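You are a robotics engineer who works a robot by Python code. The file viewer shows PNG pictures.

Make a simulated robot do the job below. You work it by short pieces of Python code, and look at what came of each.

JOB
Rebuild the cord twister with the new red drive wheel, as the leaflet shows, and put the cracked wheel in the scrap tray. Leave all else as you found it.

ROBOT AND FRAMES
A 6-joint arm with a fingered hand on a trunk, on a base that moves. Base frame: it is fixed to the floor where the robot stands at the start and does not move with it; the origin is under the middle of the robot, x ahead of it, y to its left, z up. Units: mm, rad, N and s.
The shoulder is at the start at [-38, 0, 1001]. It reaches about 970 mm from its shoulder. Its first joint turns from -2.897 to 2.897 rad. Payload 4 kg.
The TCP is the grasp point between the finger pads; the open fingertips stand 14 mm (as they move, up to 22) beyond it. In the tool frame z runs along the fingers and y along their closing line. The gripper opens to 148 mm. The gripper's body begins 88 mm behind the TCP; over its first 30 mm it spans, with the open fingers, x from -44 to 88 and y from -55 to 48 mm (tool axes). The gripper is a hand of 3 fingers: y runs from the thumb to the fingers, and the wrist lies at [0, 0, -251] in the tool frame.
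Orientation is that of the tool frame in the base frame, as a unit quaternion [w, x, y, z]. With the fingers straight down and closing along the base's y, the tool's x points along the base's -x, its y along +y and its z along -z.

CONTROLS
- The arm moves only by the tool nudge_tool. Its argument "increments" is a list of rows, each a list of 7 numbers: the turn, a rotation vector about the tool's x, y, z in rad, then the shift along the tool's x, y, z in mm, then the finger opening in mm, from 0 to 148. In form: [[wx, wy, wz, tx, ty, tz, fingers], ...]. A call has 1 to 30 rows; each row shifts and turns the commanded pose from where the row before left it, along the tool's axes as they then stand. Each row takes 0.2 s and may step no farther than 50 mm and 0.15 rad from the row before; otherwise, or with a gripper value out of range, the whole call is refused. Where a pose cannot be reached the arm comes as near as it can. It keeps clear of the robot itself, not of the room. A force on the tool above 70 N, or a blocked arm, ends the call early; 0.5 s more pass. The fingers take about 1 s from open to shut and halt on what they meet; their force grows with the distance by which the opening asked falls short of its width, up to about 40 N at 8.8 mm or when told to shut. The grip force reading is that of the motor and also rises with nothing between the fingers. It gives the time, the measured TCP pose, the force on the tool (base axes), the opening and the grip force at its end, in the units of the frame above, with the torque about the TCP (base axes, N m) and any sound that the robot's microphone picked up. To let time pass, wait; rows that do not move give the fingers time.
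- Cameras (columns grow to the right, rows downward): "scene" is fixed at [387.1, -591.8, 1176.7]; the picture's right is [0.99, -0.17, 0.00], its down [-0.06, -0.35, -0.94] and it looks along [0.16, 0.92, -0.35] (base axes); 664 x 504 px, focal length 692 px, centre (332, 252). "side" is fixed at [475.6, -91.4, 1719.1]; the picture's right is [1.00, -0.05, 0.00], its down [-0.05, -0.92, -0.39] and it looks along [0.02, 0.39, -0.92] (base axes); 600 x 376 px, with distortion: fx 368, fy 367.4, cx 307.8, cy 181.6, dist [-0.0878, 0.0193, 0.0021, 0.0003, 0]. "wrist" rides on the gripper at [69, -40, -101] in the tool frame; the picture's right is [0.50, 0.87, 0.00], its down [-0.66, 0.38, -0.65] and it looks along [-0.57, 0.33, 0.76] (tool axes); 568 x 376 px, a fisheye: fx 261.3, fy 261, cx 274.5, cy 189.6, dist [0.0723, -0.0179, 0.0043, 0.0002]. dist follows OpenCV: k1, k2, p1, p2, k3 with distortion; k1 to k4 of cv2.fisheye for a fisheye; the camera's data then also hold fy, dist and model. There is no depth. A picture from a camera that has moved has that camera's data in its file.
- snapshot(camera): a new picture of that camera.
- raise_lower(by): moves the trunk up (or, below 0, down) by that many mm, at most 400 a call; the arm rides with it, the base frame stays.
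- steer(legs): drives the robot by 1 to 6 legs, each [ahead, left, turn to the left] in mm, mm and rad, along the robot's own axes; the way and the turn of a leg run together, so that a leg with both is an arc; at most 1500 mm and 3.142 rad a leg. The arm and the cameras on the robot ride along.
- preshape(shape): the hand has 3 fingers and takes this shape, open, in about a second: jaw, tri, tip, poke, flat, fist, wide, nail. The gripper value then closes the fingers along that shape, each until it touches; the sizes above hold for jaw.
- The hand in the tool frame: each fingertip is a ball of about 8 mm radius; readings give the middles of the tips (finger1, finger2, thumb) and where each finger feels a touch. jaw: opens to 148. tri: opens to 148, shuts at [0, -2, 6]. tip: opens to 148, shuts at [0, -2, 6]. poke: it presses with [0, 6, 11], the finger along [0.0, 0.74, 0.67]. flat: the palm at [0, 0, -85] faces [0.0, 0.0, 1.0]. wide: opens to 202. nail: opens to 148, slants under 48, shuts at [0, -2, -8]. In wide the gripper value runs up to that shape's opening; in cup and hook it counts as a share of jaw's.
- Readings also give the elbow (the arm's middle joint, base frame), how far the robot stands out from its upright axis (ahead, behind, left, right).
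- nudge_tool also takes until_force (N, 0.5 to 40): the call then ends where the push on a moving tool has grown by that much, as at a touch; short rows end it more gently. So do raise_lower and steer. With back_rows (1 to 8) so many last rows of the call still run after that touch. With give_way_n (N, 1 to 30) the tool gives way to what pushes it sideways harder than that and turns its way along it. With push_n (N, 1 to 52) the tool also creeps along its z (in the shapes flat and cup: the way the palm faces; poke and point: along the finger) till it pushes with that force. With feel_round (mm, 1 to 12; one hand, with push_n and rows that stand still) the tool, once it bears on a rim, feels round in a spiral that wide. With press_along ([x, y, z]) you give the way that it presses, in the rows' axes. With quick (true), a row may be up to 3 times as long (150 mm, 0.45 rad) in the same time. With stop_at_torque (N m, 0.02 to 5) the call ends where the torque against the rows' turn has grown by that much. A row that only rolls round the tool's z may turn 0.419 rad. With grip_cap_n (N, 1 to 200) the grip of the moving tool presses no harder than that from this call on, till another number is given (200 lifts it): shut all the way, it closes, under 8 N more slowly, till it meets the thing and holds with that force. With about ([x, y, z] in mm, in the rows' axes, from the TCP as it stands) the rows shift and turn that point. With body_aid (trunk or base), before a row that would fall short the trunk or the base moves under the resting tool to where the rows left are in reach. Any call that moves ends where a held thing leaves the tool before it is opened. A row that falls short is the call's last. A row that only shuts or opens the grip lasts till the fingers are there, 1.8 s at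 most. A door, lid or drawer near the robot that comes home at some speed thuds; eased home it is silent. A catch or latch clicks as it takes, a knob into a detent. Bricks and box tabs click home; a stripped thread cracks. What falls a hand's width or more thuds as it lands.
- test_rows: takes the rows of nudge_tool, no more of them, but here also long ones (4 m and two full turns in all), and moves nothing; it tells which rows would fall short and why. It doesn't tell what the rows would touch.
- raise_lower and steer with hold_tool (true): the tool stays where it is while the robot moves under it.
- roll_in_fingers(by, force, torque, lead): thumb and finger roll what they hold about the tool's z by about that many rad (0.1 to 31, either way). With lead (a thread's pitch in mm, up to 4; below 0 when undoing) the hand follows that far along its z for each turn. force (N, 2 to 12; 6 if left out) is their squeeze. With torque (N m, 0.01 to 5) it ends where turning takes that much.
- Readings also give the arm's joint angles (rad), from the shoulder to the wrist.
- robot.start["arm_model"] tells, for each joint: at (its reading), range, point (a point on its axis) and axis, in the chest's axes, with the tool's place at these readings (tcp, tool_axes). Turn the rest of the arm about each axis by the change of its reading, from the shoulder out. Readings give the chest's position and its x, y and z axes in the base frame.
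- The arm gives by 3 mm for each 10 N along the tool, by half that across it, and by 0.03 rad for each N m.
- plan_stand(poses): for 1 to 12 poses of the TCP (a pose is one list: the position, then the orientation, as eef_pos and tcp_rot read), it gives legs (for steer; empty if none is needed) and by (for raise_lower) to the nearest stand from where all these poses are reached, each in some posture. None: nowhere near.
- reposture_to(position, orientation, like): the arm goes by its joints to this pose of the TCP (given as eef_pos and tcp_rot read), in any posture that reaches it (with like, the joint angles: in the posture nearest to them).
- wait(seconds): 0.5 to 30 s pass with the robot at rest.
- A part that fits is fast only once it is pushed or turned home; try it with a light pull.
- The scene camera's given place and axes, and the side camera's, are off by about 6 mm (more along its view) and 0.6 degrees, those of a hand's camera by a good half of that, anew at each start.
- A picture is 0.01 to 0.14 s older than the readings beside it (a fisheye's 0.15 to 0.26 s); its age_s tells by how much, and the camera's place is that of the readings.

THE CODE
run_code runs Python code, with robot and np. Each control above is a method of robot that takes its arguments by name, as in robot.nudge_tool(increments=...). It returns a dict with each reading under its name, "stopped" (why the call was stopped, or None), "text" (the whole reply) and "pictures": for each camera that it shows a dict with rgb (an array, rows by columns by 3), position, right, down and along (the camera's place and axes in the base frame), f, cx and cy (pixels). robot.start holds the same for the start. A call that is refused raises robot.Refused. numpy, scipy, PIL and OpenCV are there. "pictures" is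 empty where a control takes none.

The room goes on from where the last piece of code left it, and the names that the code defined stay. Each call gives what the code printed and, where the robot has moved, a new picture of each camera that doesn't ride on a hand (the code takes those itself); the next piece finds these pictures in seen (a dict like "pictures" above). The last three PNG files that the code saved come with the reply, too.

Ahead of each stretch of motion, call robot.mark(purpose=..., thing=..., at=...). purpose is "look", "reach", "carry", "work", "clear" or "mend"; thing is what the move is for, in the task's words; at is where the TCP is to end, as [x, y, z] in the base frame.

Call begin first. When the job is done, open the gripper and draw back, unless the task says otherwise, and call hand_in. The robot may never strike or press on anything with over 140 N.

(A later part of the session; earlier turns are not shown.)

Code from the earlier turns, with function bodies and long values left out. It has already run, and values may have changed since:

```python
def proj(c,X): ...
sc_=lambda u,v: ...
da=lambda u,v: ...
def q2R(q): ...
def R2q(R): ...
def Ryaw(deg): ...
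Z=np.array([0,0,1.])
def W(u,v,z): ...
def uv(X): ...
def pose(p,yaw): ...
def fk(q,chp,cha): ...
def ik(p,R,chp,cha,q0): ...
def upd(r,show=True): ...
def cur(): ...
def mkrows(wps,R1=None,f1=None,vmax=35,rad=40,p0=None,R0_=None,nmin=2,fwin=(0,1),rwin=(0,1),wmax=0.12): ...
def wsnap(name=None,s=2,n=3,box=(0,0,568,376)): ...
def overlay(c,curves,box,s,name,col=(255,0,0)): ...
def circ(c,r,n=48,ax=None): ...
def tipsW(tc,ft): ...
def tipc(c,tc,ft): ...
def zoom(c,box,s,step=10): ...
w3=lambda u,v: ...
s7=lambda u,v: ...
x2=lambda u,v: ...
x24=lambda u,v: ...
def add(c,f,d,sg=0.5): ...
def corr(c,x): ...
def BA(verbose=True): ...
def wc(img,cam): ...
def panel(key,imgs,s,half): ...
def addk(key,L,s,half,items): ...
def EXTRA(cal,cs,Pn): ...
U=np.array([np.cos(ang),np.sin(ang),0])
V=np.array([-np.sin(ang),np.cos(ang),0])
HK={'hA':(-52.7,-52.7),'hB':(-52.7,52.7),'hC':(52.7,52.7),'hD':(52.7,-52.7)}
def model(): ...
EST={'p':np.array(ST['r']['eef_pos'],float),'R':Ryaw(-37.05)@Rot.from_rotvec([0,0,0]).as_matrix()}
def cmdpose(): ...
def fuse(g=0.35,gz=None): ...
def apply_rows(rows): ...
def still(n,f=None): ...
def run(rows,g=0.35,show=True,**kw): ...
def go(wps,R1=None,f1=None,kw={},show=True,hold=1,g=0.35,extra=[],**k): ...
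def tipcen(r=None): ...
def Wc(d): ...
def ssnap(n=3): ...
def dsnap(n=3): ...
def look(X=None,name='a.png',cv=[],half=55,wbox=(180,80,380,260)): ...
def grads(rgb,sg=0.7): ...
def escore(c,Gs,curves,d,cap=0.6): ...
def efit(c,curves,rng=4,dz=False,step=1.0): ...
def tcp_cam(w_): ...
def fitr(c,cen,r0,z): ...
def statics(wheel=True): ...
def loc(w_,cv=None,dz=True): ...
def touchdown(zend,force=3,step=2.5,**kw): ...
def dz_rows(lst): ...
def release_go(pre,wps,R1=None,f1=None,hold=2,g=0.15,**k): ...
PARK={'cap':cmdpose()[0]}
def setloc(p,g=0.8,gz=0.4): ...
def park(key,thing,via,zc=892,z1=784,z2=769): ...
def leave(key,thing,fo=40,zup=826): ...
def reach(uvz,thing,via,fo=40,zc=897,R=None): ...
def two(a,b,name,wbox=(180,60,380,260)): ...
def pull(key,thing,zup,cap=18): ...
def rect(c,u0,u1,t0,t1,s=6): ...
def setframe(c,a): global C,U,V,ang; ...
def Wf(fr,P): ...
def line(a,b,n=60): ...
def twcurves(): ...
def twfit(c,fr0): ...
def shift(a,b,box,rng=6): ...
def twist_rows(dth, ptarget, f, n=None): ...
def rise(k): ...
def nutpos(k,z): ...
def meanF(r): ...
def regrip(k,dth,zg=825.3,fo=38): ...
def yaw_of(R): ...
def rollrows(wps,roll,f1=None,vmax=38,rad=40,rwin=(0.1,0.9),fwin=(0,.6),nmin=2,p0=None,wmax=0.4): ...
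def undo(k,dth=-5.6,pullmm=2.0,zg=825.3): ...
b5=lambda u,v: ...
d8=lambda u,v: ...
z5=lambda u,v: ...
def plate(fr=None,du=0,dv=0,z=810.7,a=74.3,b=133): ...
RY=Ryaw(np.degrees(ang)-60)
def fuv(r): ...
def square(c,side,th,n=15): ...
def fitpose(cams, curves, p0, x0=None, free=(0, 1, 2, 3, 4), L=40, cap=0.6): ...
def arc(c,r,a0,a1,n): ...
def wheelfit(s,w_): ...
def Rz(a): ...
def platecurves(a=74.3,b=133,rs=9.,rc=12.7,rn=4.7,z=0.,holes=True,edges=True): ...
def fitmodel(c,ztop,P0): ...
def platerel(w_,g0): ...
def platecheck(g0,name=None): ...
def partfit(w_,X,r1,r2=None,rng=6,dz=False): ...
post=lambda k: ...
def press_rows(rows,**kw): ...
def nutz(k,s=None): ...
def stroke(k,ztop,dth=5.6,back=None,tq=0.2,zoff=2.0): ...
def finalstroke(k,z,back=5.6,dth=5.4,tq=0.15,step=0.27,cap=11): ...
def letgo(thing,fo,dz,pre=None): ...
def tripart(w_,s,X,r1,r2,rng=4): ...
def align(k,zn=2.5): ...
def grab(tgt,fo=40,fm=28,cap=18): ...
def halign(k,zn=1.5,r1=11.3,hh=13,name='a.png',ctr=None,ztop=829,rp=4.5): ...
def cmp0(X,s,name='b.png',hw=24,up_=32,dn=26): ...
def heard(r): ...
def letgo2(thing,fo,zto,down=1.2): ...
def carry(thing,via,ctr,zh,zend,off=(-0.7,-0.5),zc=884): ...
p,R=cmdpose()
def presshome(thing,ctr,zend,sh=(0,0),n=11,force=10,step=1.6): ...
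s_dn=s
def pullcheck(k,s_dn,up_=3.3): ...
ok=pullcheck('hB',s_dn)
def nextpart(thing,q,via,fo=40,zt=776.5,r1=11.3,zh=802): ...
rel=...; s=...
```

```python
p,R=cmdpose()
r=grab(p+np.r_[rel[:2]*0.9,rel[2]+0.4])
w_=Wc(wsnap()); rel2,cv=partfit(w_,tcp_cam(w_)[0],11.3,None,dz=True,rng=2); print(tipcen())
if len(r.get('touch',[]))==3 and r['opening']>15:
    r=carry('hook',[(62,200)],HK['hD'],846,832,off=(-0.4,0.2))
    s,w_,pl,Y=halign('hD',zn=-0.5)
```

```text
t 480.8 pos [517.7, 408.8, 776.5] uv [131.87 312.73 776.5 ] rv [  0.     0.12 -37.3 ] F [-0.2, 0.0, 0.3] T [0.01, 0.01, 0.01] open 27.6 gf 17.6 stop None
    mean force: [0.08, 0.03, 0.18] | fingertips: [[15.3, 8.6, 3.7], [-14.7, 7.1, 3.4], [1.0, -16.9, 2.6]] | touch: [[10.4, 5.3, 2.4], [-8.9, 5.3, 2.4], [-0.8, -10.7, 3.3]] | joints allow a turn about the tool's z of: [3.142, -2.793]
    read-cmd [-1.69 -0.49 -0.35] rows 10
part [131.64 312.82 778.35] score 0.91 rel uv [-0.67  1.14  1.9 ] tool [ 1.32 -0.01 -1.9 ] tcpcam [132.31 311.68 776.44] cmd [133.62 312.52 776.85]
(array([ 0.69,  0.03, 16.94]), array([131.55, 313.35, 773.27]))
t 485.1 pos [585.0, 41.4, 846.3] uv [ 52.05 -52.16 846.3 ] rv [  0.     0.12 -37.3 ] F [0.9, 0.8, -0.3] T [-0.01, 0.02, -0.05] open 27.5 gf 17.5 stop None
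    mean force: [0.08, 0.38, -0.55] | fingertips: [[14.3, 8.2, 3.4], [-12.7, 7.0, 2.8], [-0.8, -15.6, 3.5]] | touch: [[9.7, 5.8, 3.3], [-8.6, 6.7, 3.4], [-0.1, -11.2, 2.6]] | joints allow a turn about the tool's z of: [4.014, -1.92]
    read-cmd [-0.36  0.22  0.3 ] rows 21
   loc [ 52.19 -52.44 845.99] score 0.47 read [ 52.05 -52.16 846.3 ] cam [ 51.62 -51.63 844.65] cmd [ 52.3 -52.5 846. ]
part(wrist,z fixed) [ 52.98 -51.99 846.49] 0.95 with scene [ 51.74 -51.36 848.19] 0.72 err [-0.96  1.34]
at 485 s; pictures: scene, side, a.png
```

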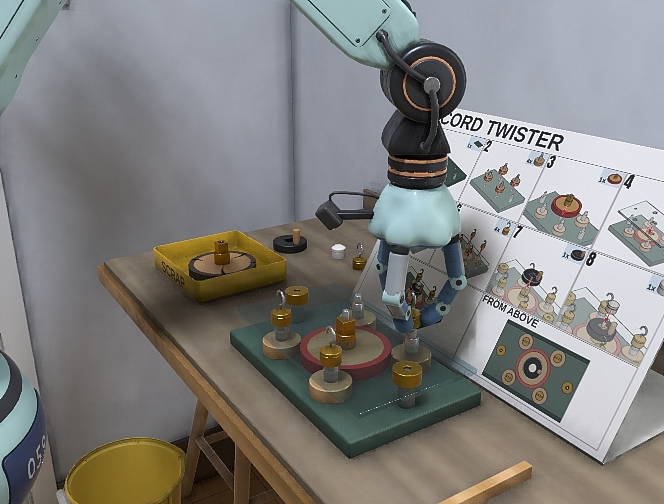

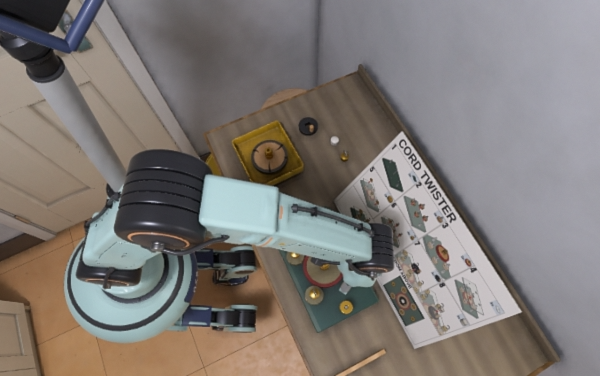

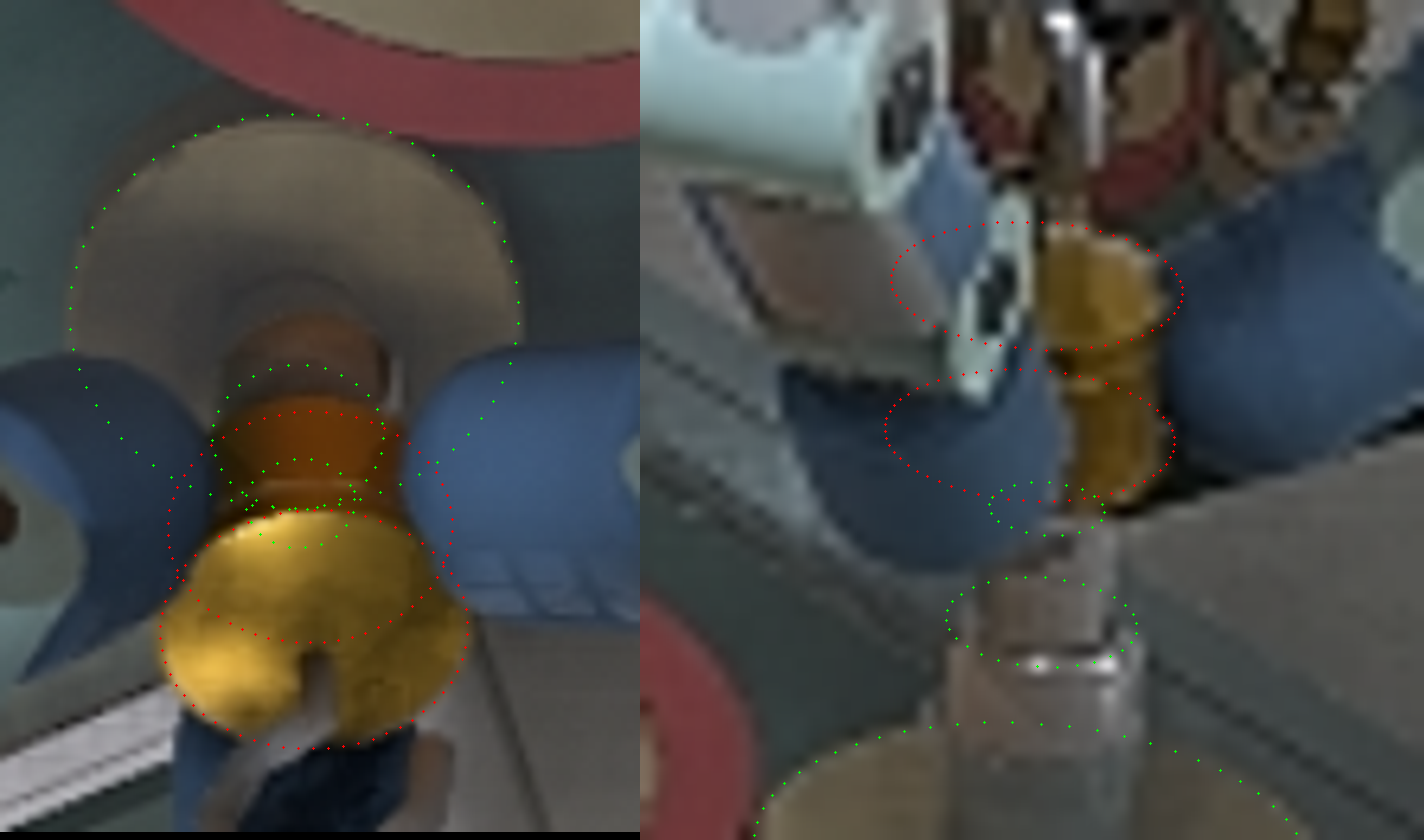

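```python
r=presshome('hook',HK['hD'],831,(1.0,-1.1),n=13)
s,w_,pl,Y=halign('hD',zn=-1); cmp0(W(*HK['hD'],822),s,dn=40); s_dn=s
```

```text
t 488.7 pos [585.9, 40.6, 830.4] uv [ 52.57 -53.24 830.4 ] rv [  0.    0.  -37.3] F [0.7, -0.1, 3.4] T [0.02, 0.0, -0.01] open 27.5 gf 17.6 stop stopped in row 14: the force on the tool changed by as much as was asked; the commanded pose now lies on the row's line, as far along as the tool got
    fingertips: [[14.4, 8.9, 2.6], [-12.7, 7.0, 2.8], [-0.8, -15.6, 3.5]] | touch: [[9.8, 7.3, 3.4], [-9.0, 6.1, 3.6], [0.4, -11.3, 3.1]] | joints allow a turn about the tool's z of: [4.014, -1.92] | heard: snap | stopped in row 14: the force on the tool changed by as much as was asked; the commanded pose now lies on the row's line, as far along as the tool got
   loc [ 54.39 -53.65 830.25] score 0.43 read [ 52.57 -53.24 830.4 ] cam [ 52.58 -54.01 830.63] cmd [ 53.3 -53.6 829.4]
part(wrist,z fixed) [ 55.3  -53.46 831.25] 0.95 with scene [ 53.09 -52.33 834.25] 0.76 err [0.39 0.37]
at 489 s; pictures: scene, side, a.png, b.png
```

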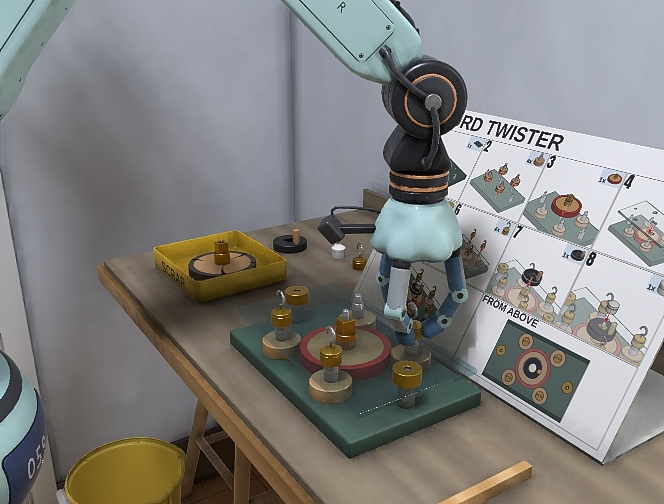

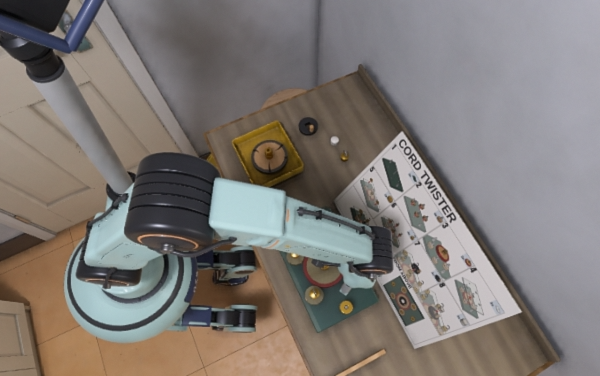

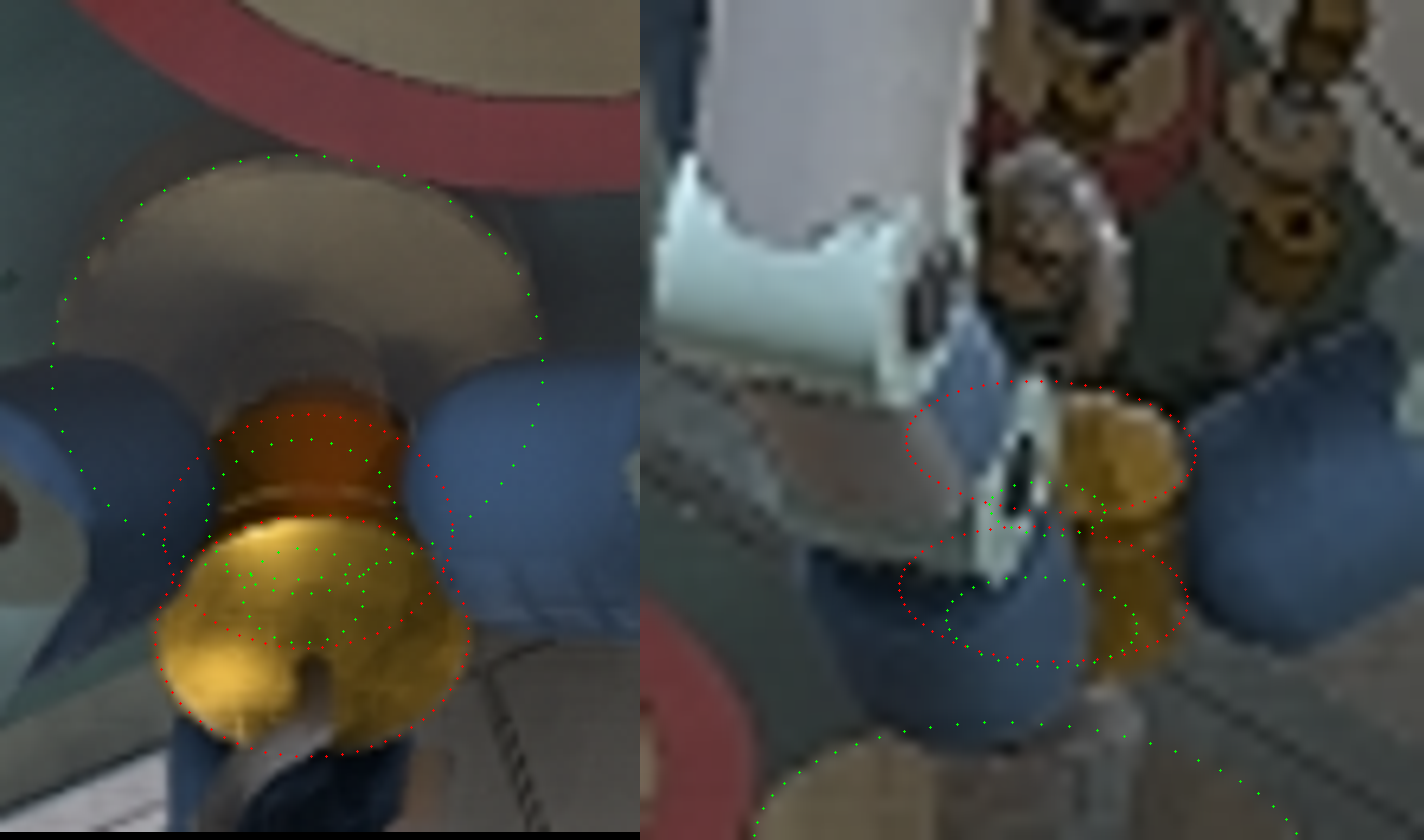

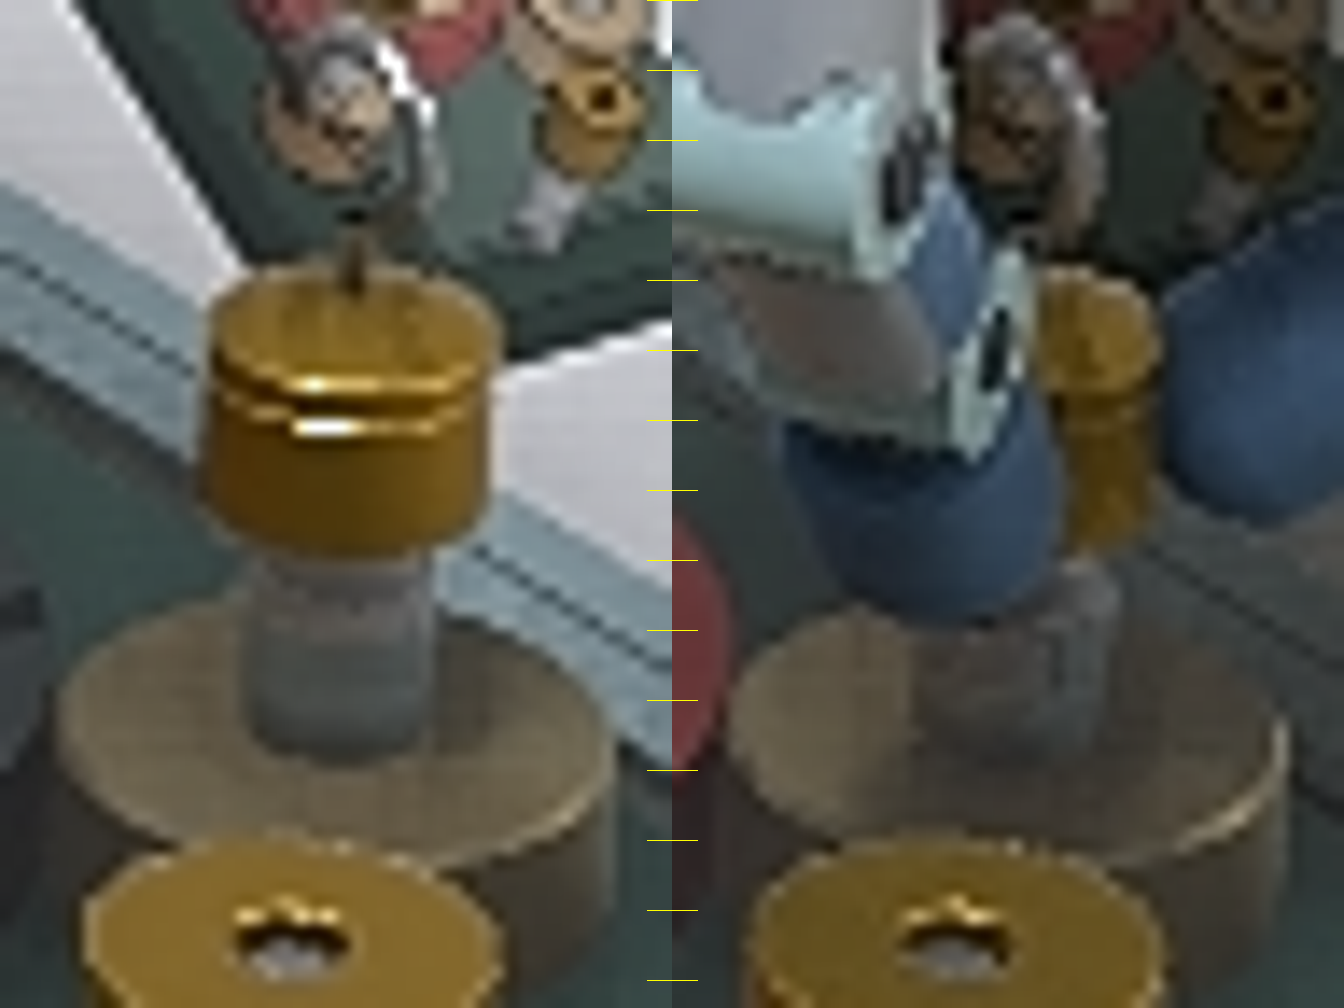

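```python
def pullcheck(k,s_dn,up_=3.5):
    r=run(dz_rows([(up_/3,0)]*3)+still(2,0),g=0,show=False)
    s=ssnap(); m=proj(s,W(*HK[k],798))[0].astype(int); sh=shift(s_dn,s,(m[0]-20,m[1]+1,m[0]+21,m[1]+9),4)
    print('pull F',meanF(r),heard(r),'spindle moved px',sh)
    return (not heard(r)) and sh[0][1]<-0.4
ok=pullcheck('hD',s_dn)
if ok:
    letgo2('hook',38,874,down=2.4)
    s,w_,rel=nextpart('hook',uv(PARK['hC'])+np.array([1,0,0]),[(62,215)])
    cmp0(W(*HK['hD'],822),s,dn=40)
```

```text
pull F [ 1.1   0.77 -1.31] [] spindle moved px (array([-0.24, -1.52]), np.float64(0.9132368564605713))
t 491.8 pos [584.5, 39.6, 874.0] uv [ 50.89 -53.63 874.  ] rv [  0.     0.12 -37.3 ] F [0.3, 0.5, 0.6] T [-0.01, 0.03, 0.01] open 37.8 gf 0.1 stop None
    fingertips: [[23.4, 12.3, 6.2], [-23.4, 14.0, 6.6], [0.1, -27.4, 6.5]] | joints allow a turn about the tool's z of: [4.014, -1.92]
    read-cmd [-2.21 -0.95  0.  ] rows 5
t 495.3 pos [596.1, 378.1, 802.5] uv [192.33 254.13 802.5 ] rv [ -0.12   0.12 -37.3 ] F [-0.2, 0.1, -0.3] T [-0.02, 0.0, 0.0] open 39.9 gf 0.0 stop None
    mean force: [0.24, -0.01, 0.08] | fingertips: [[24.2, 14.3, 6.2], [-23.9, 13.2, 6.1], [0.1, -27.4, 5.8]] | joints allow a turn about the tool's z of: [3.316, -2.618]
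    read-cmd [-2.03 -0.3   0.5 ] rows 17
part [196.42 254.7  776.5 ] score 0.9 rel uv [  2.33   1.4  -25.97] tool [ 0.01  2.78 25.96] tcpcam [194.09 253.3  802.47] cmd [194.32 253.62 802.  ]
at 495 s; pictures: scene, side, a.png, b.png
```

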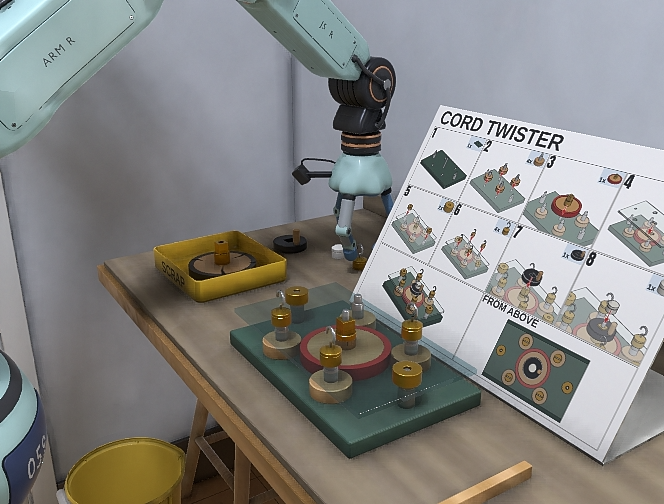

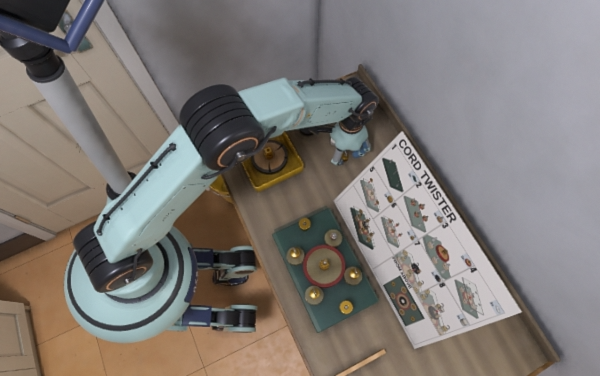

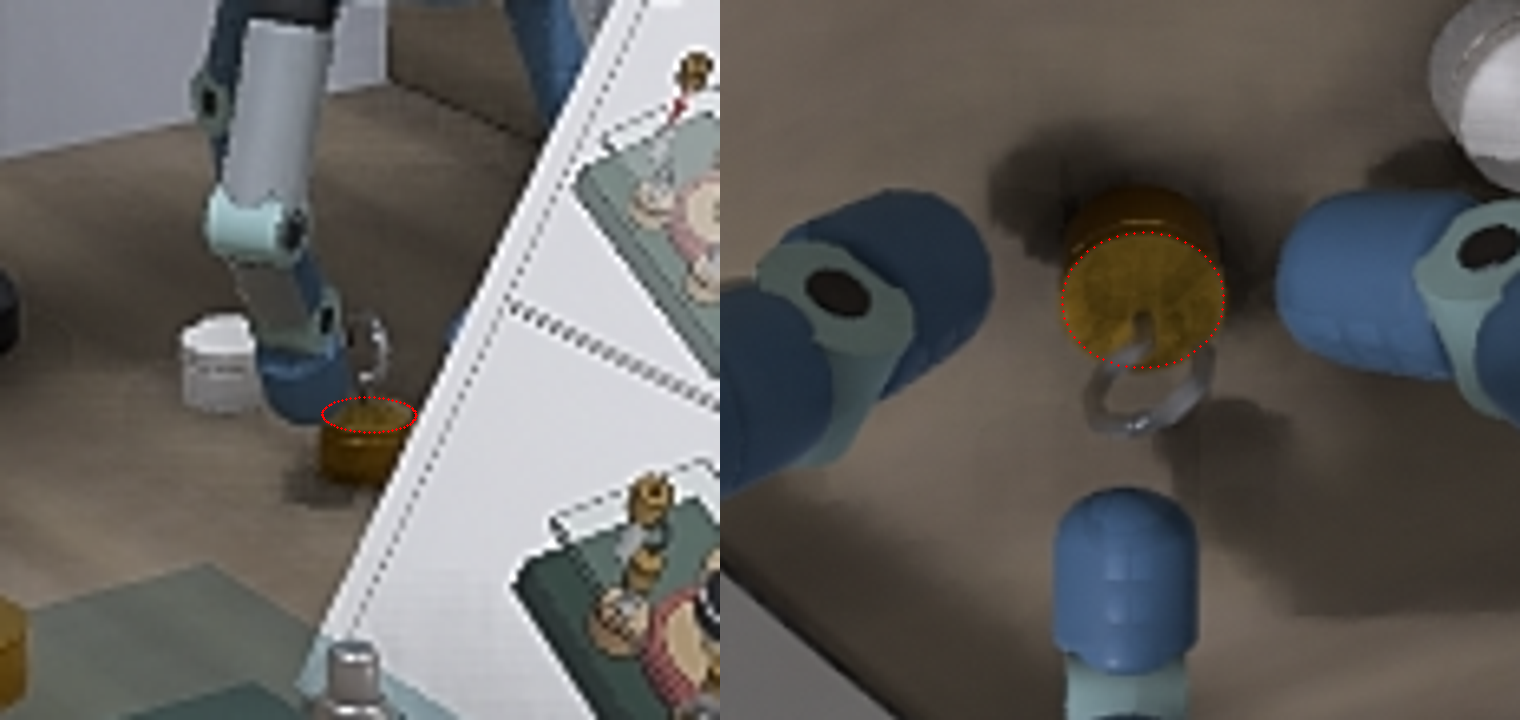

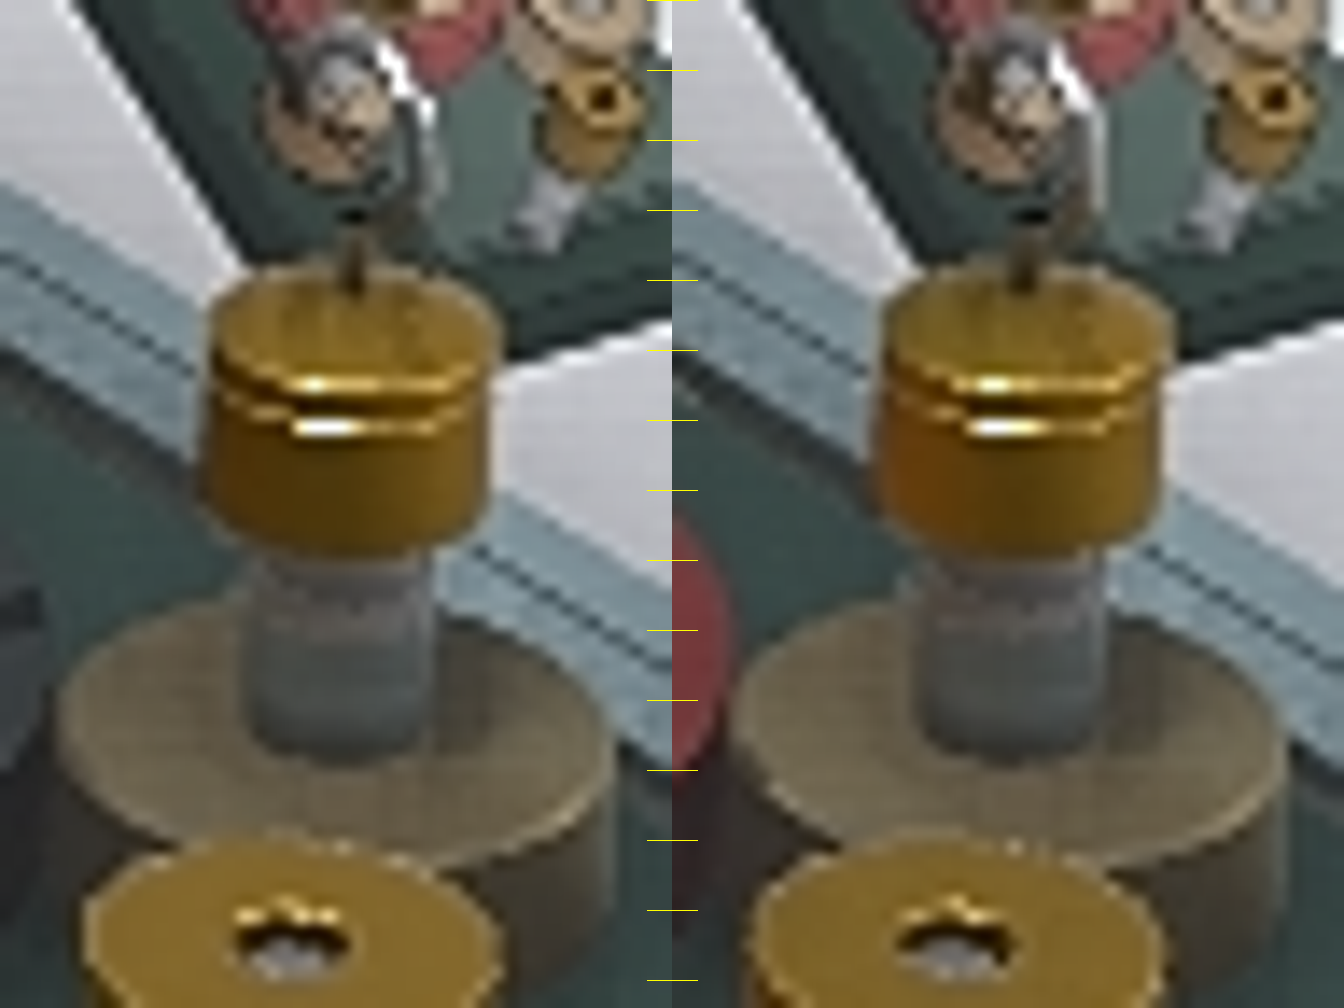

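```python
p,R=cmdpose()
r=grab(p+1.6*U+1.5*V-25.0*Z)
w_=Wc(wsnap()); rel2,cv=partfit(w_,tcp_cam(w_)[0],11.3,None,dz=True,rng=2); print(tipcen())
if len(r.get('touch',[]))==3 and r['opening']>15:
    r=carry('hook',[(62,215)],HK['hC'],846,832,off=(0.0,-0.2))
    s,w_,pl,Y=halign('hC',zn=-0.5)
```

```text
t 497.9 pos [596.8, 378.7, 777.8] uv [193.21 254.41 777.8 ] rv [  0.     0.12 -37.3 ] F [-1.0, 0.7, 0.1] T [-0.03, -0.01, 0.01] open 27.3 gf 17.9 stop None
    mean force: [0.0, 0.04, -0.13] | fingertips: [[14.5, 9.6, 2.7], [-13.1, 8.3, 3.2], [0.0, -17.3, 4.4]] | touch: [[10.8, 5.0, 2.8], [-9.2, 4.3, 3.0], [-0.2, -11.6, 3.2]] | joints allow a turn about the tool's z of: [3.316, -2.618]
    read-cmd [-2.23 -1.7   0.8 ] rows 10
part [193.46 256.24 776.25] score 0.88 rel uv [-0.25  0.47 -0.03] tool [0.53 0.02 0.03] tcpcam [193.71 255.77 776.28] cmd [195.92 255.12 777.  ]
(array([ 1.15, -0.56, 16.78]), array([192.14, 255.13, 774.37]))
t 501.8 pos [543.8, 136.8, 844.4] uv [ 50.89  51.75 844.4 ] rv [  0.     0.12 -37.3 ] F [0.1, 0.4, -0.9] T [-0.01, -0.04, -0.03] open 27.1 gf 18.4 stop None
    mean force: [0.1, 0.05, -0.63] | fingertips: [[15.2, 8.6, 3.1], [-12.9, 6.4, 2.6], [0.0, -17.3, 4.4]] | touch: [[11.0, 4.5, 3.4], [-9.5, 5.2, 3.0], [-0.5, -11.9, 2.9]] | joints allow a turn about the tool's z of: [3.665, -2.269]
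    read-cmd [-1.38 -1.39 -1.6 ] rows 19
   loc [ 52.51  52.59 845.91] score 0.6 read [ 50.89  51.75 844.4 ] cam [ 51.52  51.59 845.13] cmd [ 52.7  52.5 846. ]
part(wrist,z fixed) [ 52.03  52.69 846.41] 0.92 with scene [ 51.95  52.73 846.51] 0.73 err [-0.75  0.03]
at 502 s; pictures: scene, side, a.png
```

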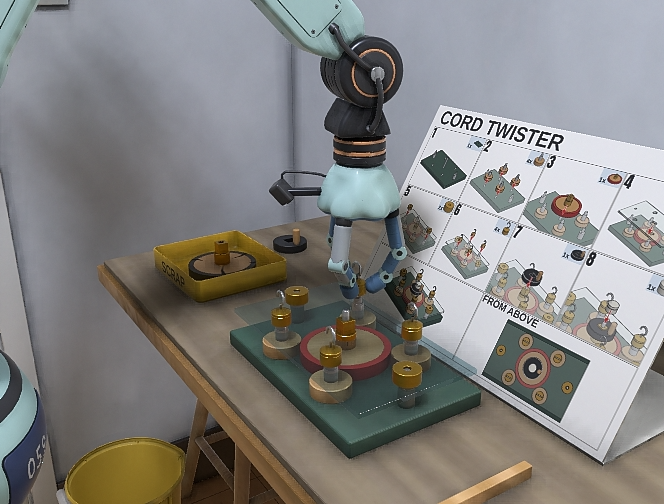

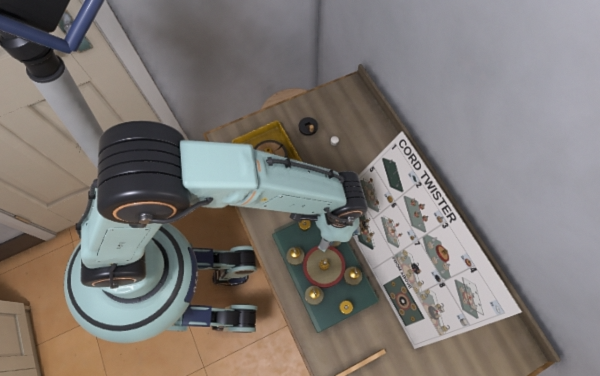

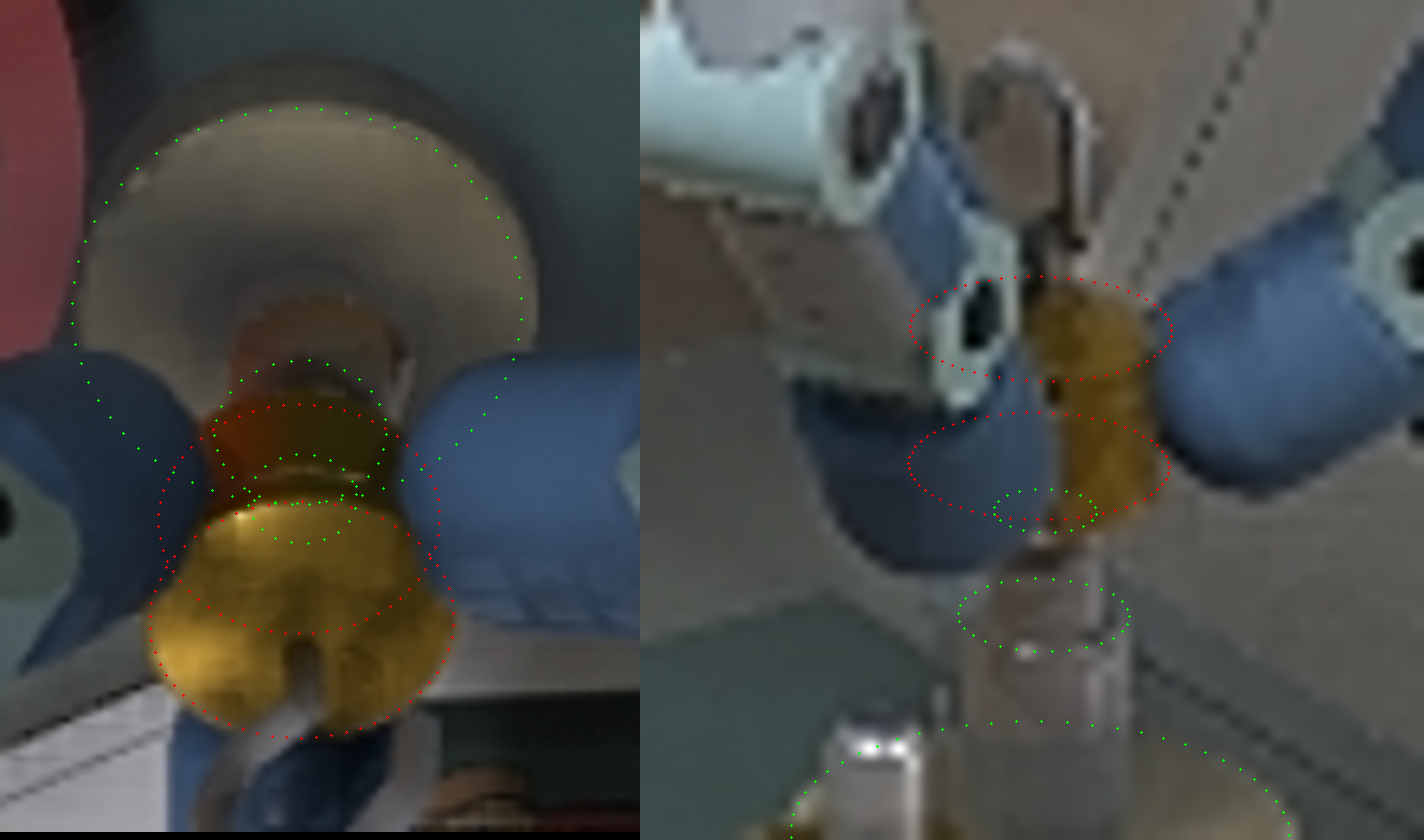

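```python
r=presshome('hook',HK['hC'],832,(1.55,0.8),n=12)
s,w_,pl,Y=halign('hC',zn=-0.5); cmp0(W(*HK['hC'],822),s,dn=40); s_dn=s
```

```text
t 504.1 pos [545.3, 138.9, 842.0] uv [ 53.09  53.11 842.  ] rv [  0.    0.  -37.3] F [-0.8, 0.1, 4.0] T [0.05, 0.01, 0.01] open 27.0 gf 18.1 stop stopped in row 9: the force on the tool changed by as much as was asked; the commanded pose now lies on the row's line, as far along as the tool got
    fingertips: [[15.6, 7.3, 3.1], [-12.9, 6.4, 2.6], [0.3, -18.1, 3.8]] | touch: [[10.4, 3.4, 3.4], [-8.8, 5.1, 2.4], [-0.6, -13.6, 3.7]] | joints allow a turn about the tool's z of: [3.665, -2.269] | stopped in row 9: the force on the tool changed by as much as was asked; the commanded pose now lies on the row's line, as far along as the tool got
   loc [ 52.6   52.74 840.58] score 0.57 read [ 53.09  53.11 842.  ] cam [ 52.67  53.75 839.4 ] cmd [ 54.25  53.3  841.  ]
part(wrist,z fixed) [ 51.76  52.57 841.08] 0.9 with scene [ 51.12  52.91 841.98] 0.76 err [-1.58  0.21]
at 504 s; pictures: scene, side, a.png, b.png
```

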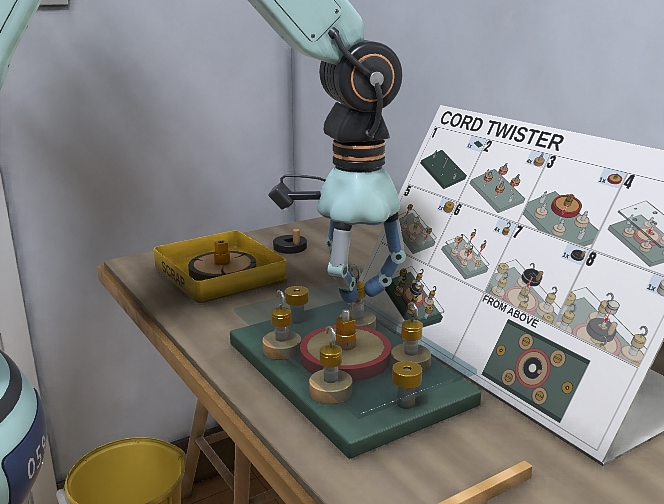

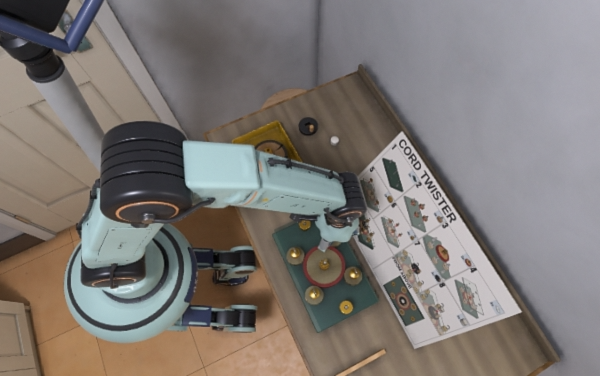

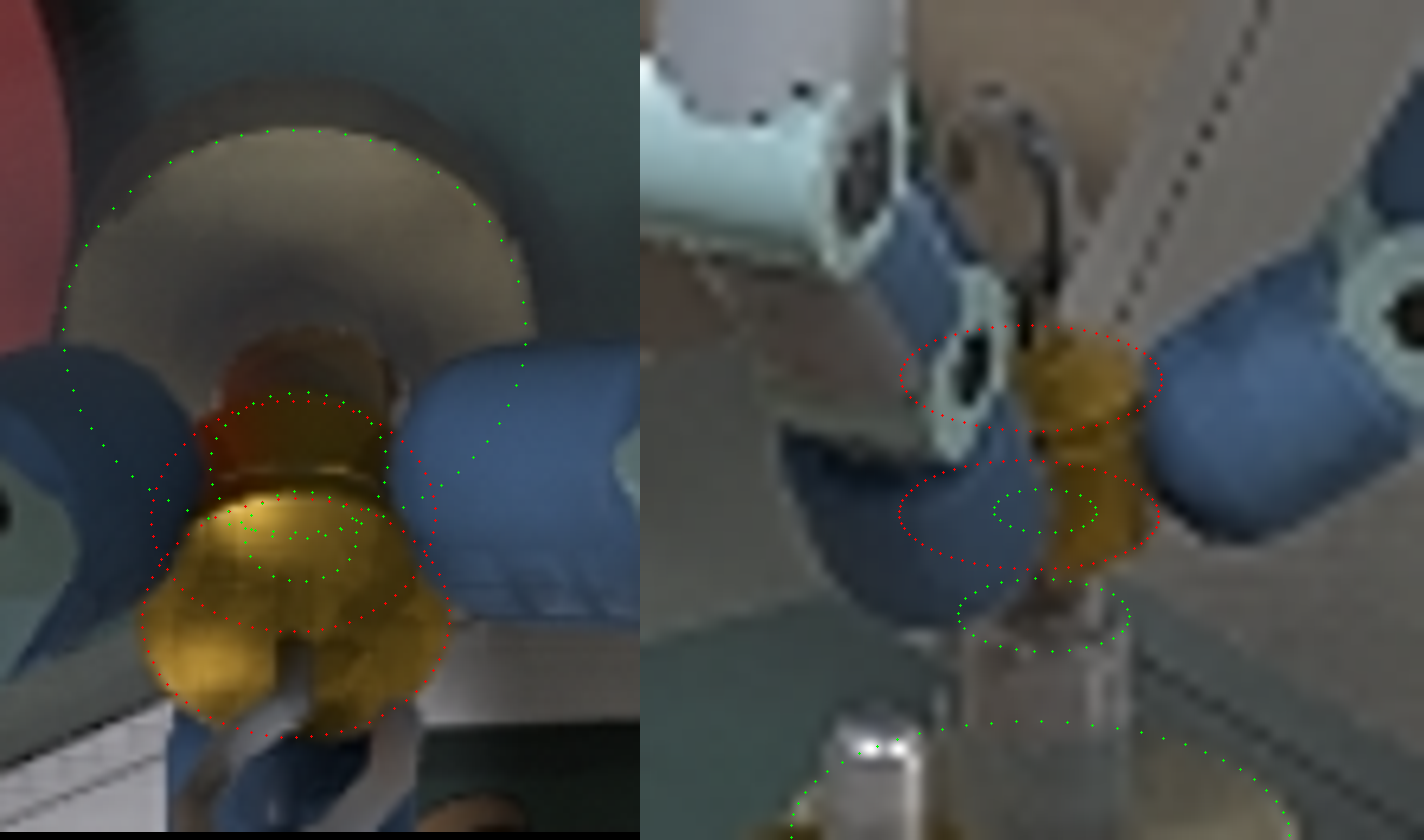

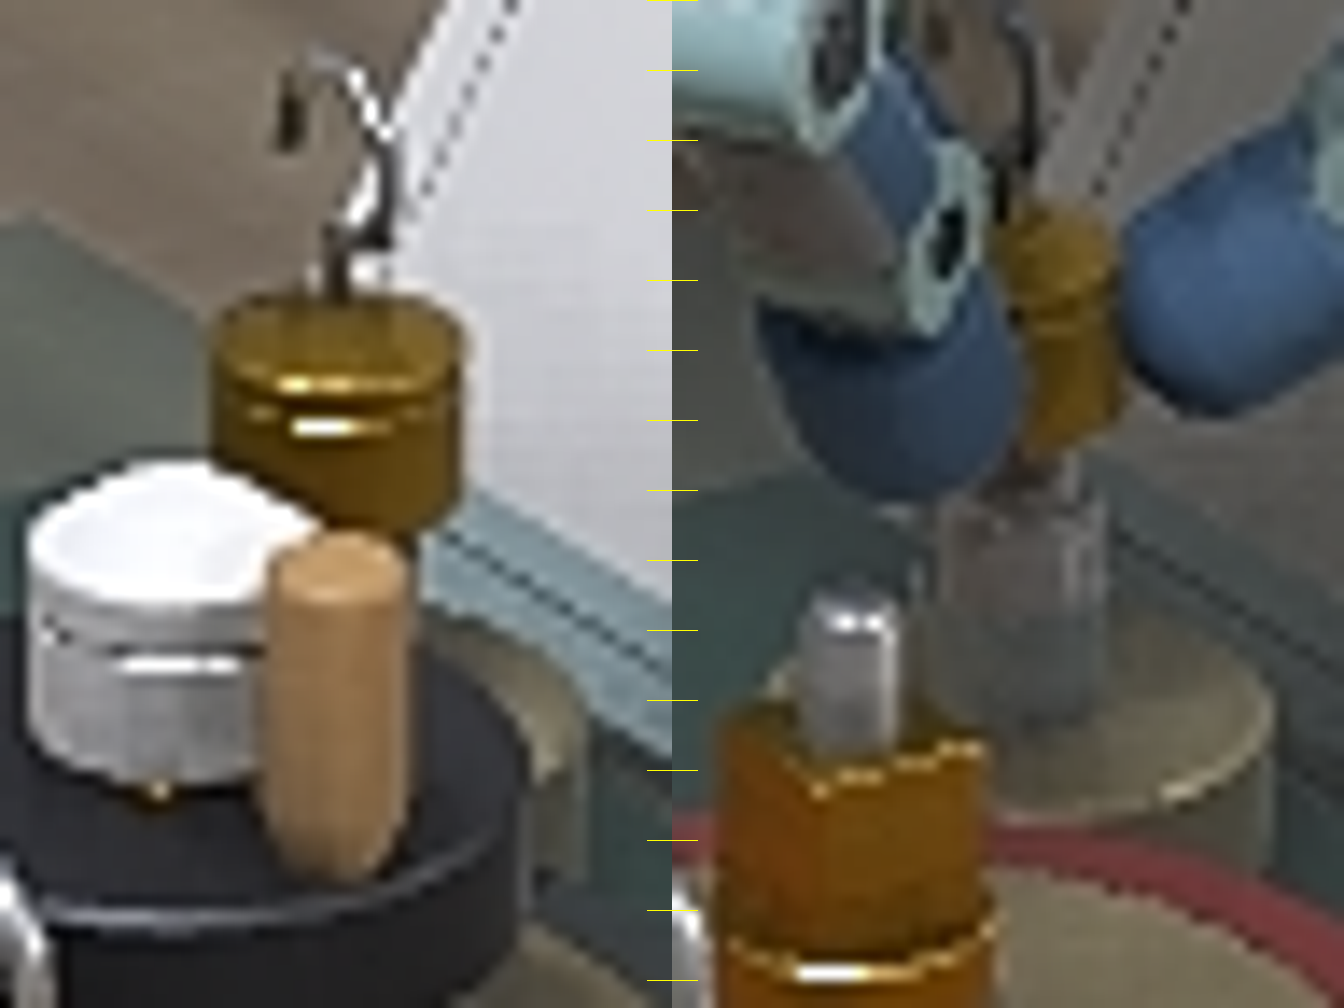

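```python
EST['p'][2]=840.2
p,R=cmdpose(); robot.mark(purpose='mend',thing='hook',at=(p+1.3*U+2.5*Z).tolist())
r=go([p+0.3*U+2.3*Z,p+1.3*U+0.2*V+2.6*Z],None,0,vmax=2,rad=1,g=0,hold=3)
s,w_,pl,Y=halign('hC',zn=-0.5)
```

```text
t 505.1 pos [546.7, 138.8, 841.9] uv [ 54.34  52.48 841.9 ] rv [  0.     0.12 -37.3 ] F [0.8, -0.1, -0.6] T [-0.01, 0.0, 0.0] open 27.1 gf 18.0 stop None
    mean force: [0.14, -0.15, -0.61] | fingertips: [[15.0, 8.4, 3.6], [-12.9, 7.2, 3.7], [0.1, -17.2, 4.3]] | touch: [[10.6, 3.5, 3.6], [-8.9, 4.7, 3.4], [-0.4, -13.0, 3.2]] | joints allow a turn about the tool's z of: [3.665, -2.269]
    read-cmd [-0.72 -1.41 -0.9 ] rows 5
   loc [ 54.17  52.59 840.52] score 0.57 read [ 54.34  52.48 841.9 ] cam [ 54.96  52.65 840.84] cmd [ 55.55  53.5  842.8 ]
part(wrist,z fixed) [ 53.37  52.49 841.02] 0.92 with scene [ 53.3   52.52 841.12] 0.7 err [ 0.6  -0.18]
at 505 s; pictures: scene, side, a.png
```

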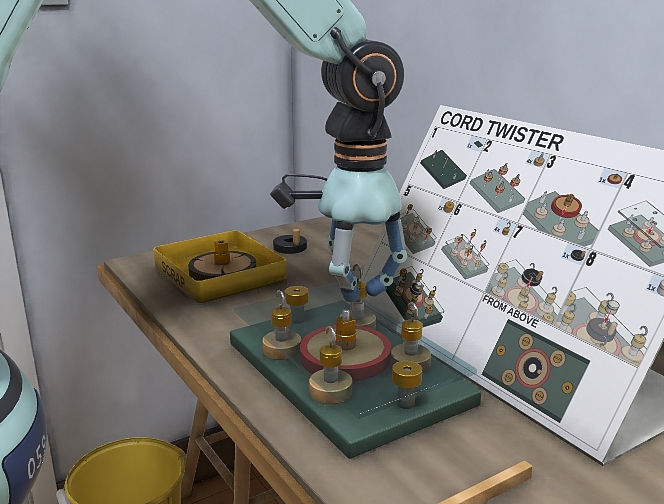

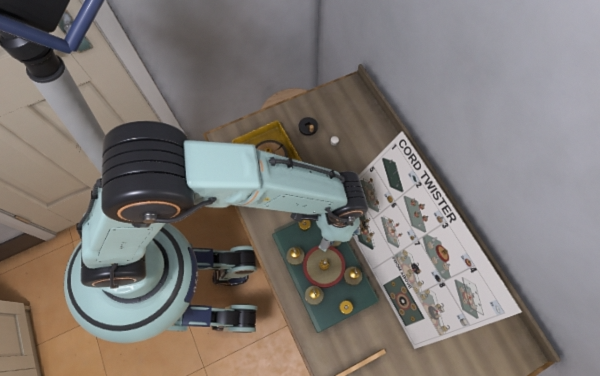

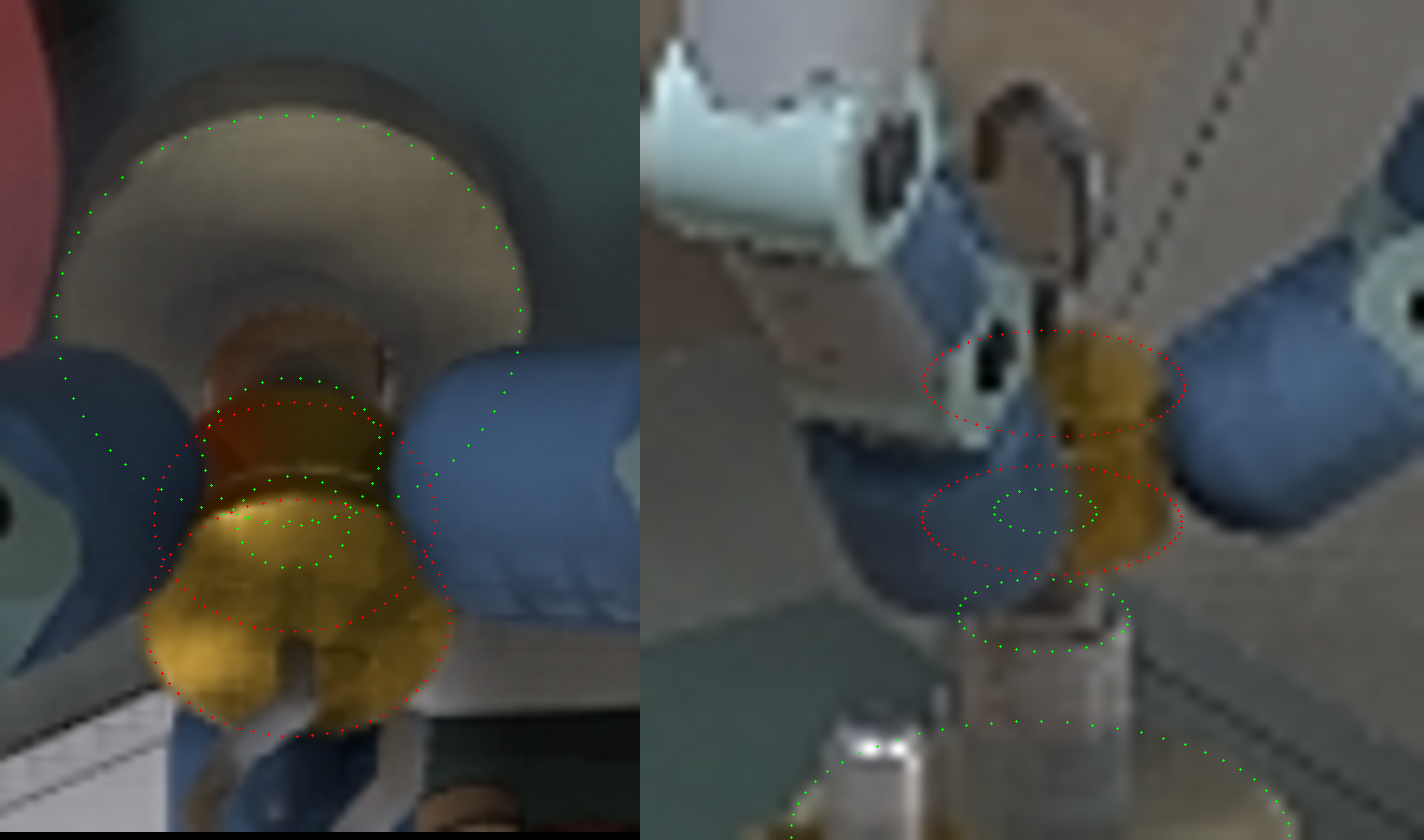

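```python
r=presshome('hook',HK['hC'],832,(-0.15,0.3),n=10)
s,w_,pl,Y=halign('hC',zn=-0.5); cmp0(W(*HK['hC'],822),s,dn=40); s_dn=s
```

```text
t 508.0 pos [546.7, 139.5, 832.4] uv [ 54.61  53.12 832.4 ] rv [  0.     0.12 -37.3 ] F [0.7, -0.1, 2.5] T [0.02, 0.03, -0.01] open 27.0 gf 18.5 stop stopped in row 11: the force on the tool changed by as much as was asked; the commanded pose now lies on the row's line, as far along as the tool got
    fingertips: [[15.0, 8.4, 3.6], [-12.9, 7.2, 3.7], [0.1, -17.2, 4.3]] | touch: [[11.4, 5.7, 2.8], [-9.1, 4.5, 3.4], [-0.5, -11.9, 2.9]] | joints allow a turn about the tool's z of: [3.665, -2.269] | heard: snap | stopped in row 11: the force on the tool changed by as much as was asked; the commanded pose now lies on the row's line, as far along as the tool got
   loc [ 55.1   53.69 831.34] score 0.52 read [ 54.61  53.12 832.4 ] cam [ 53.47  52.47 831.74] cmd [ 55.4  53.8 831.4]
part(wrist,z fixed) [ 54.77  53.51 831.84] 0.95 with scene [ 53.98  53.92 832.94] 0.72 err [1.28 1.22]
at 508 s; pictures: scene, side, a.png, b.png
```

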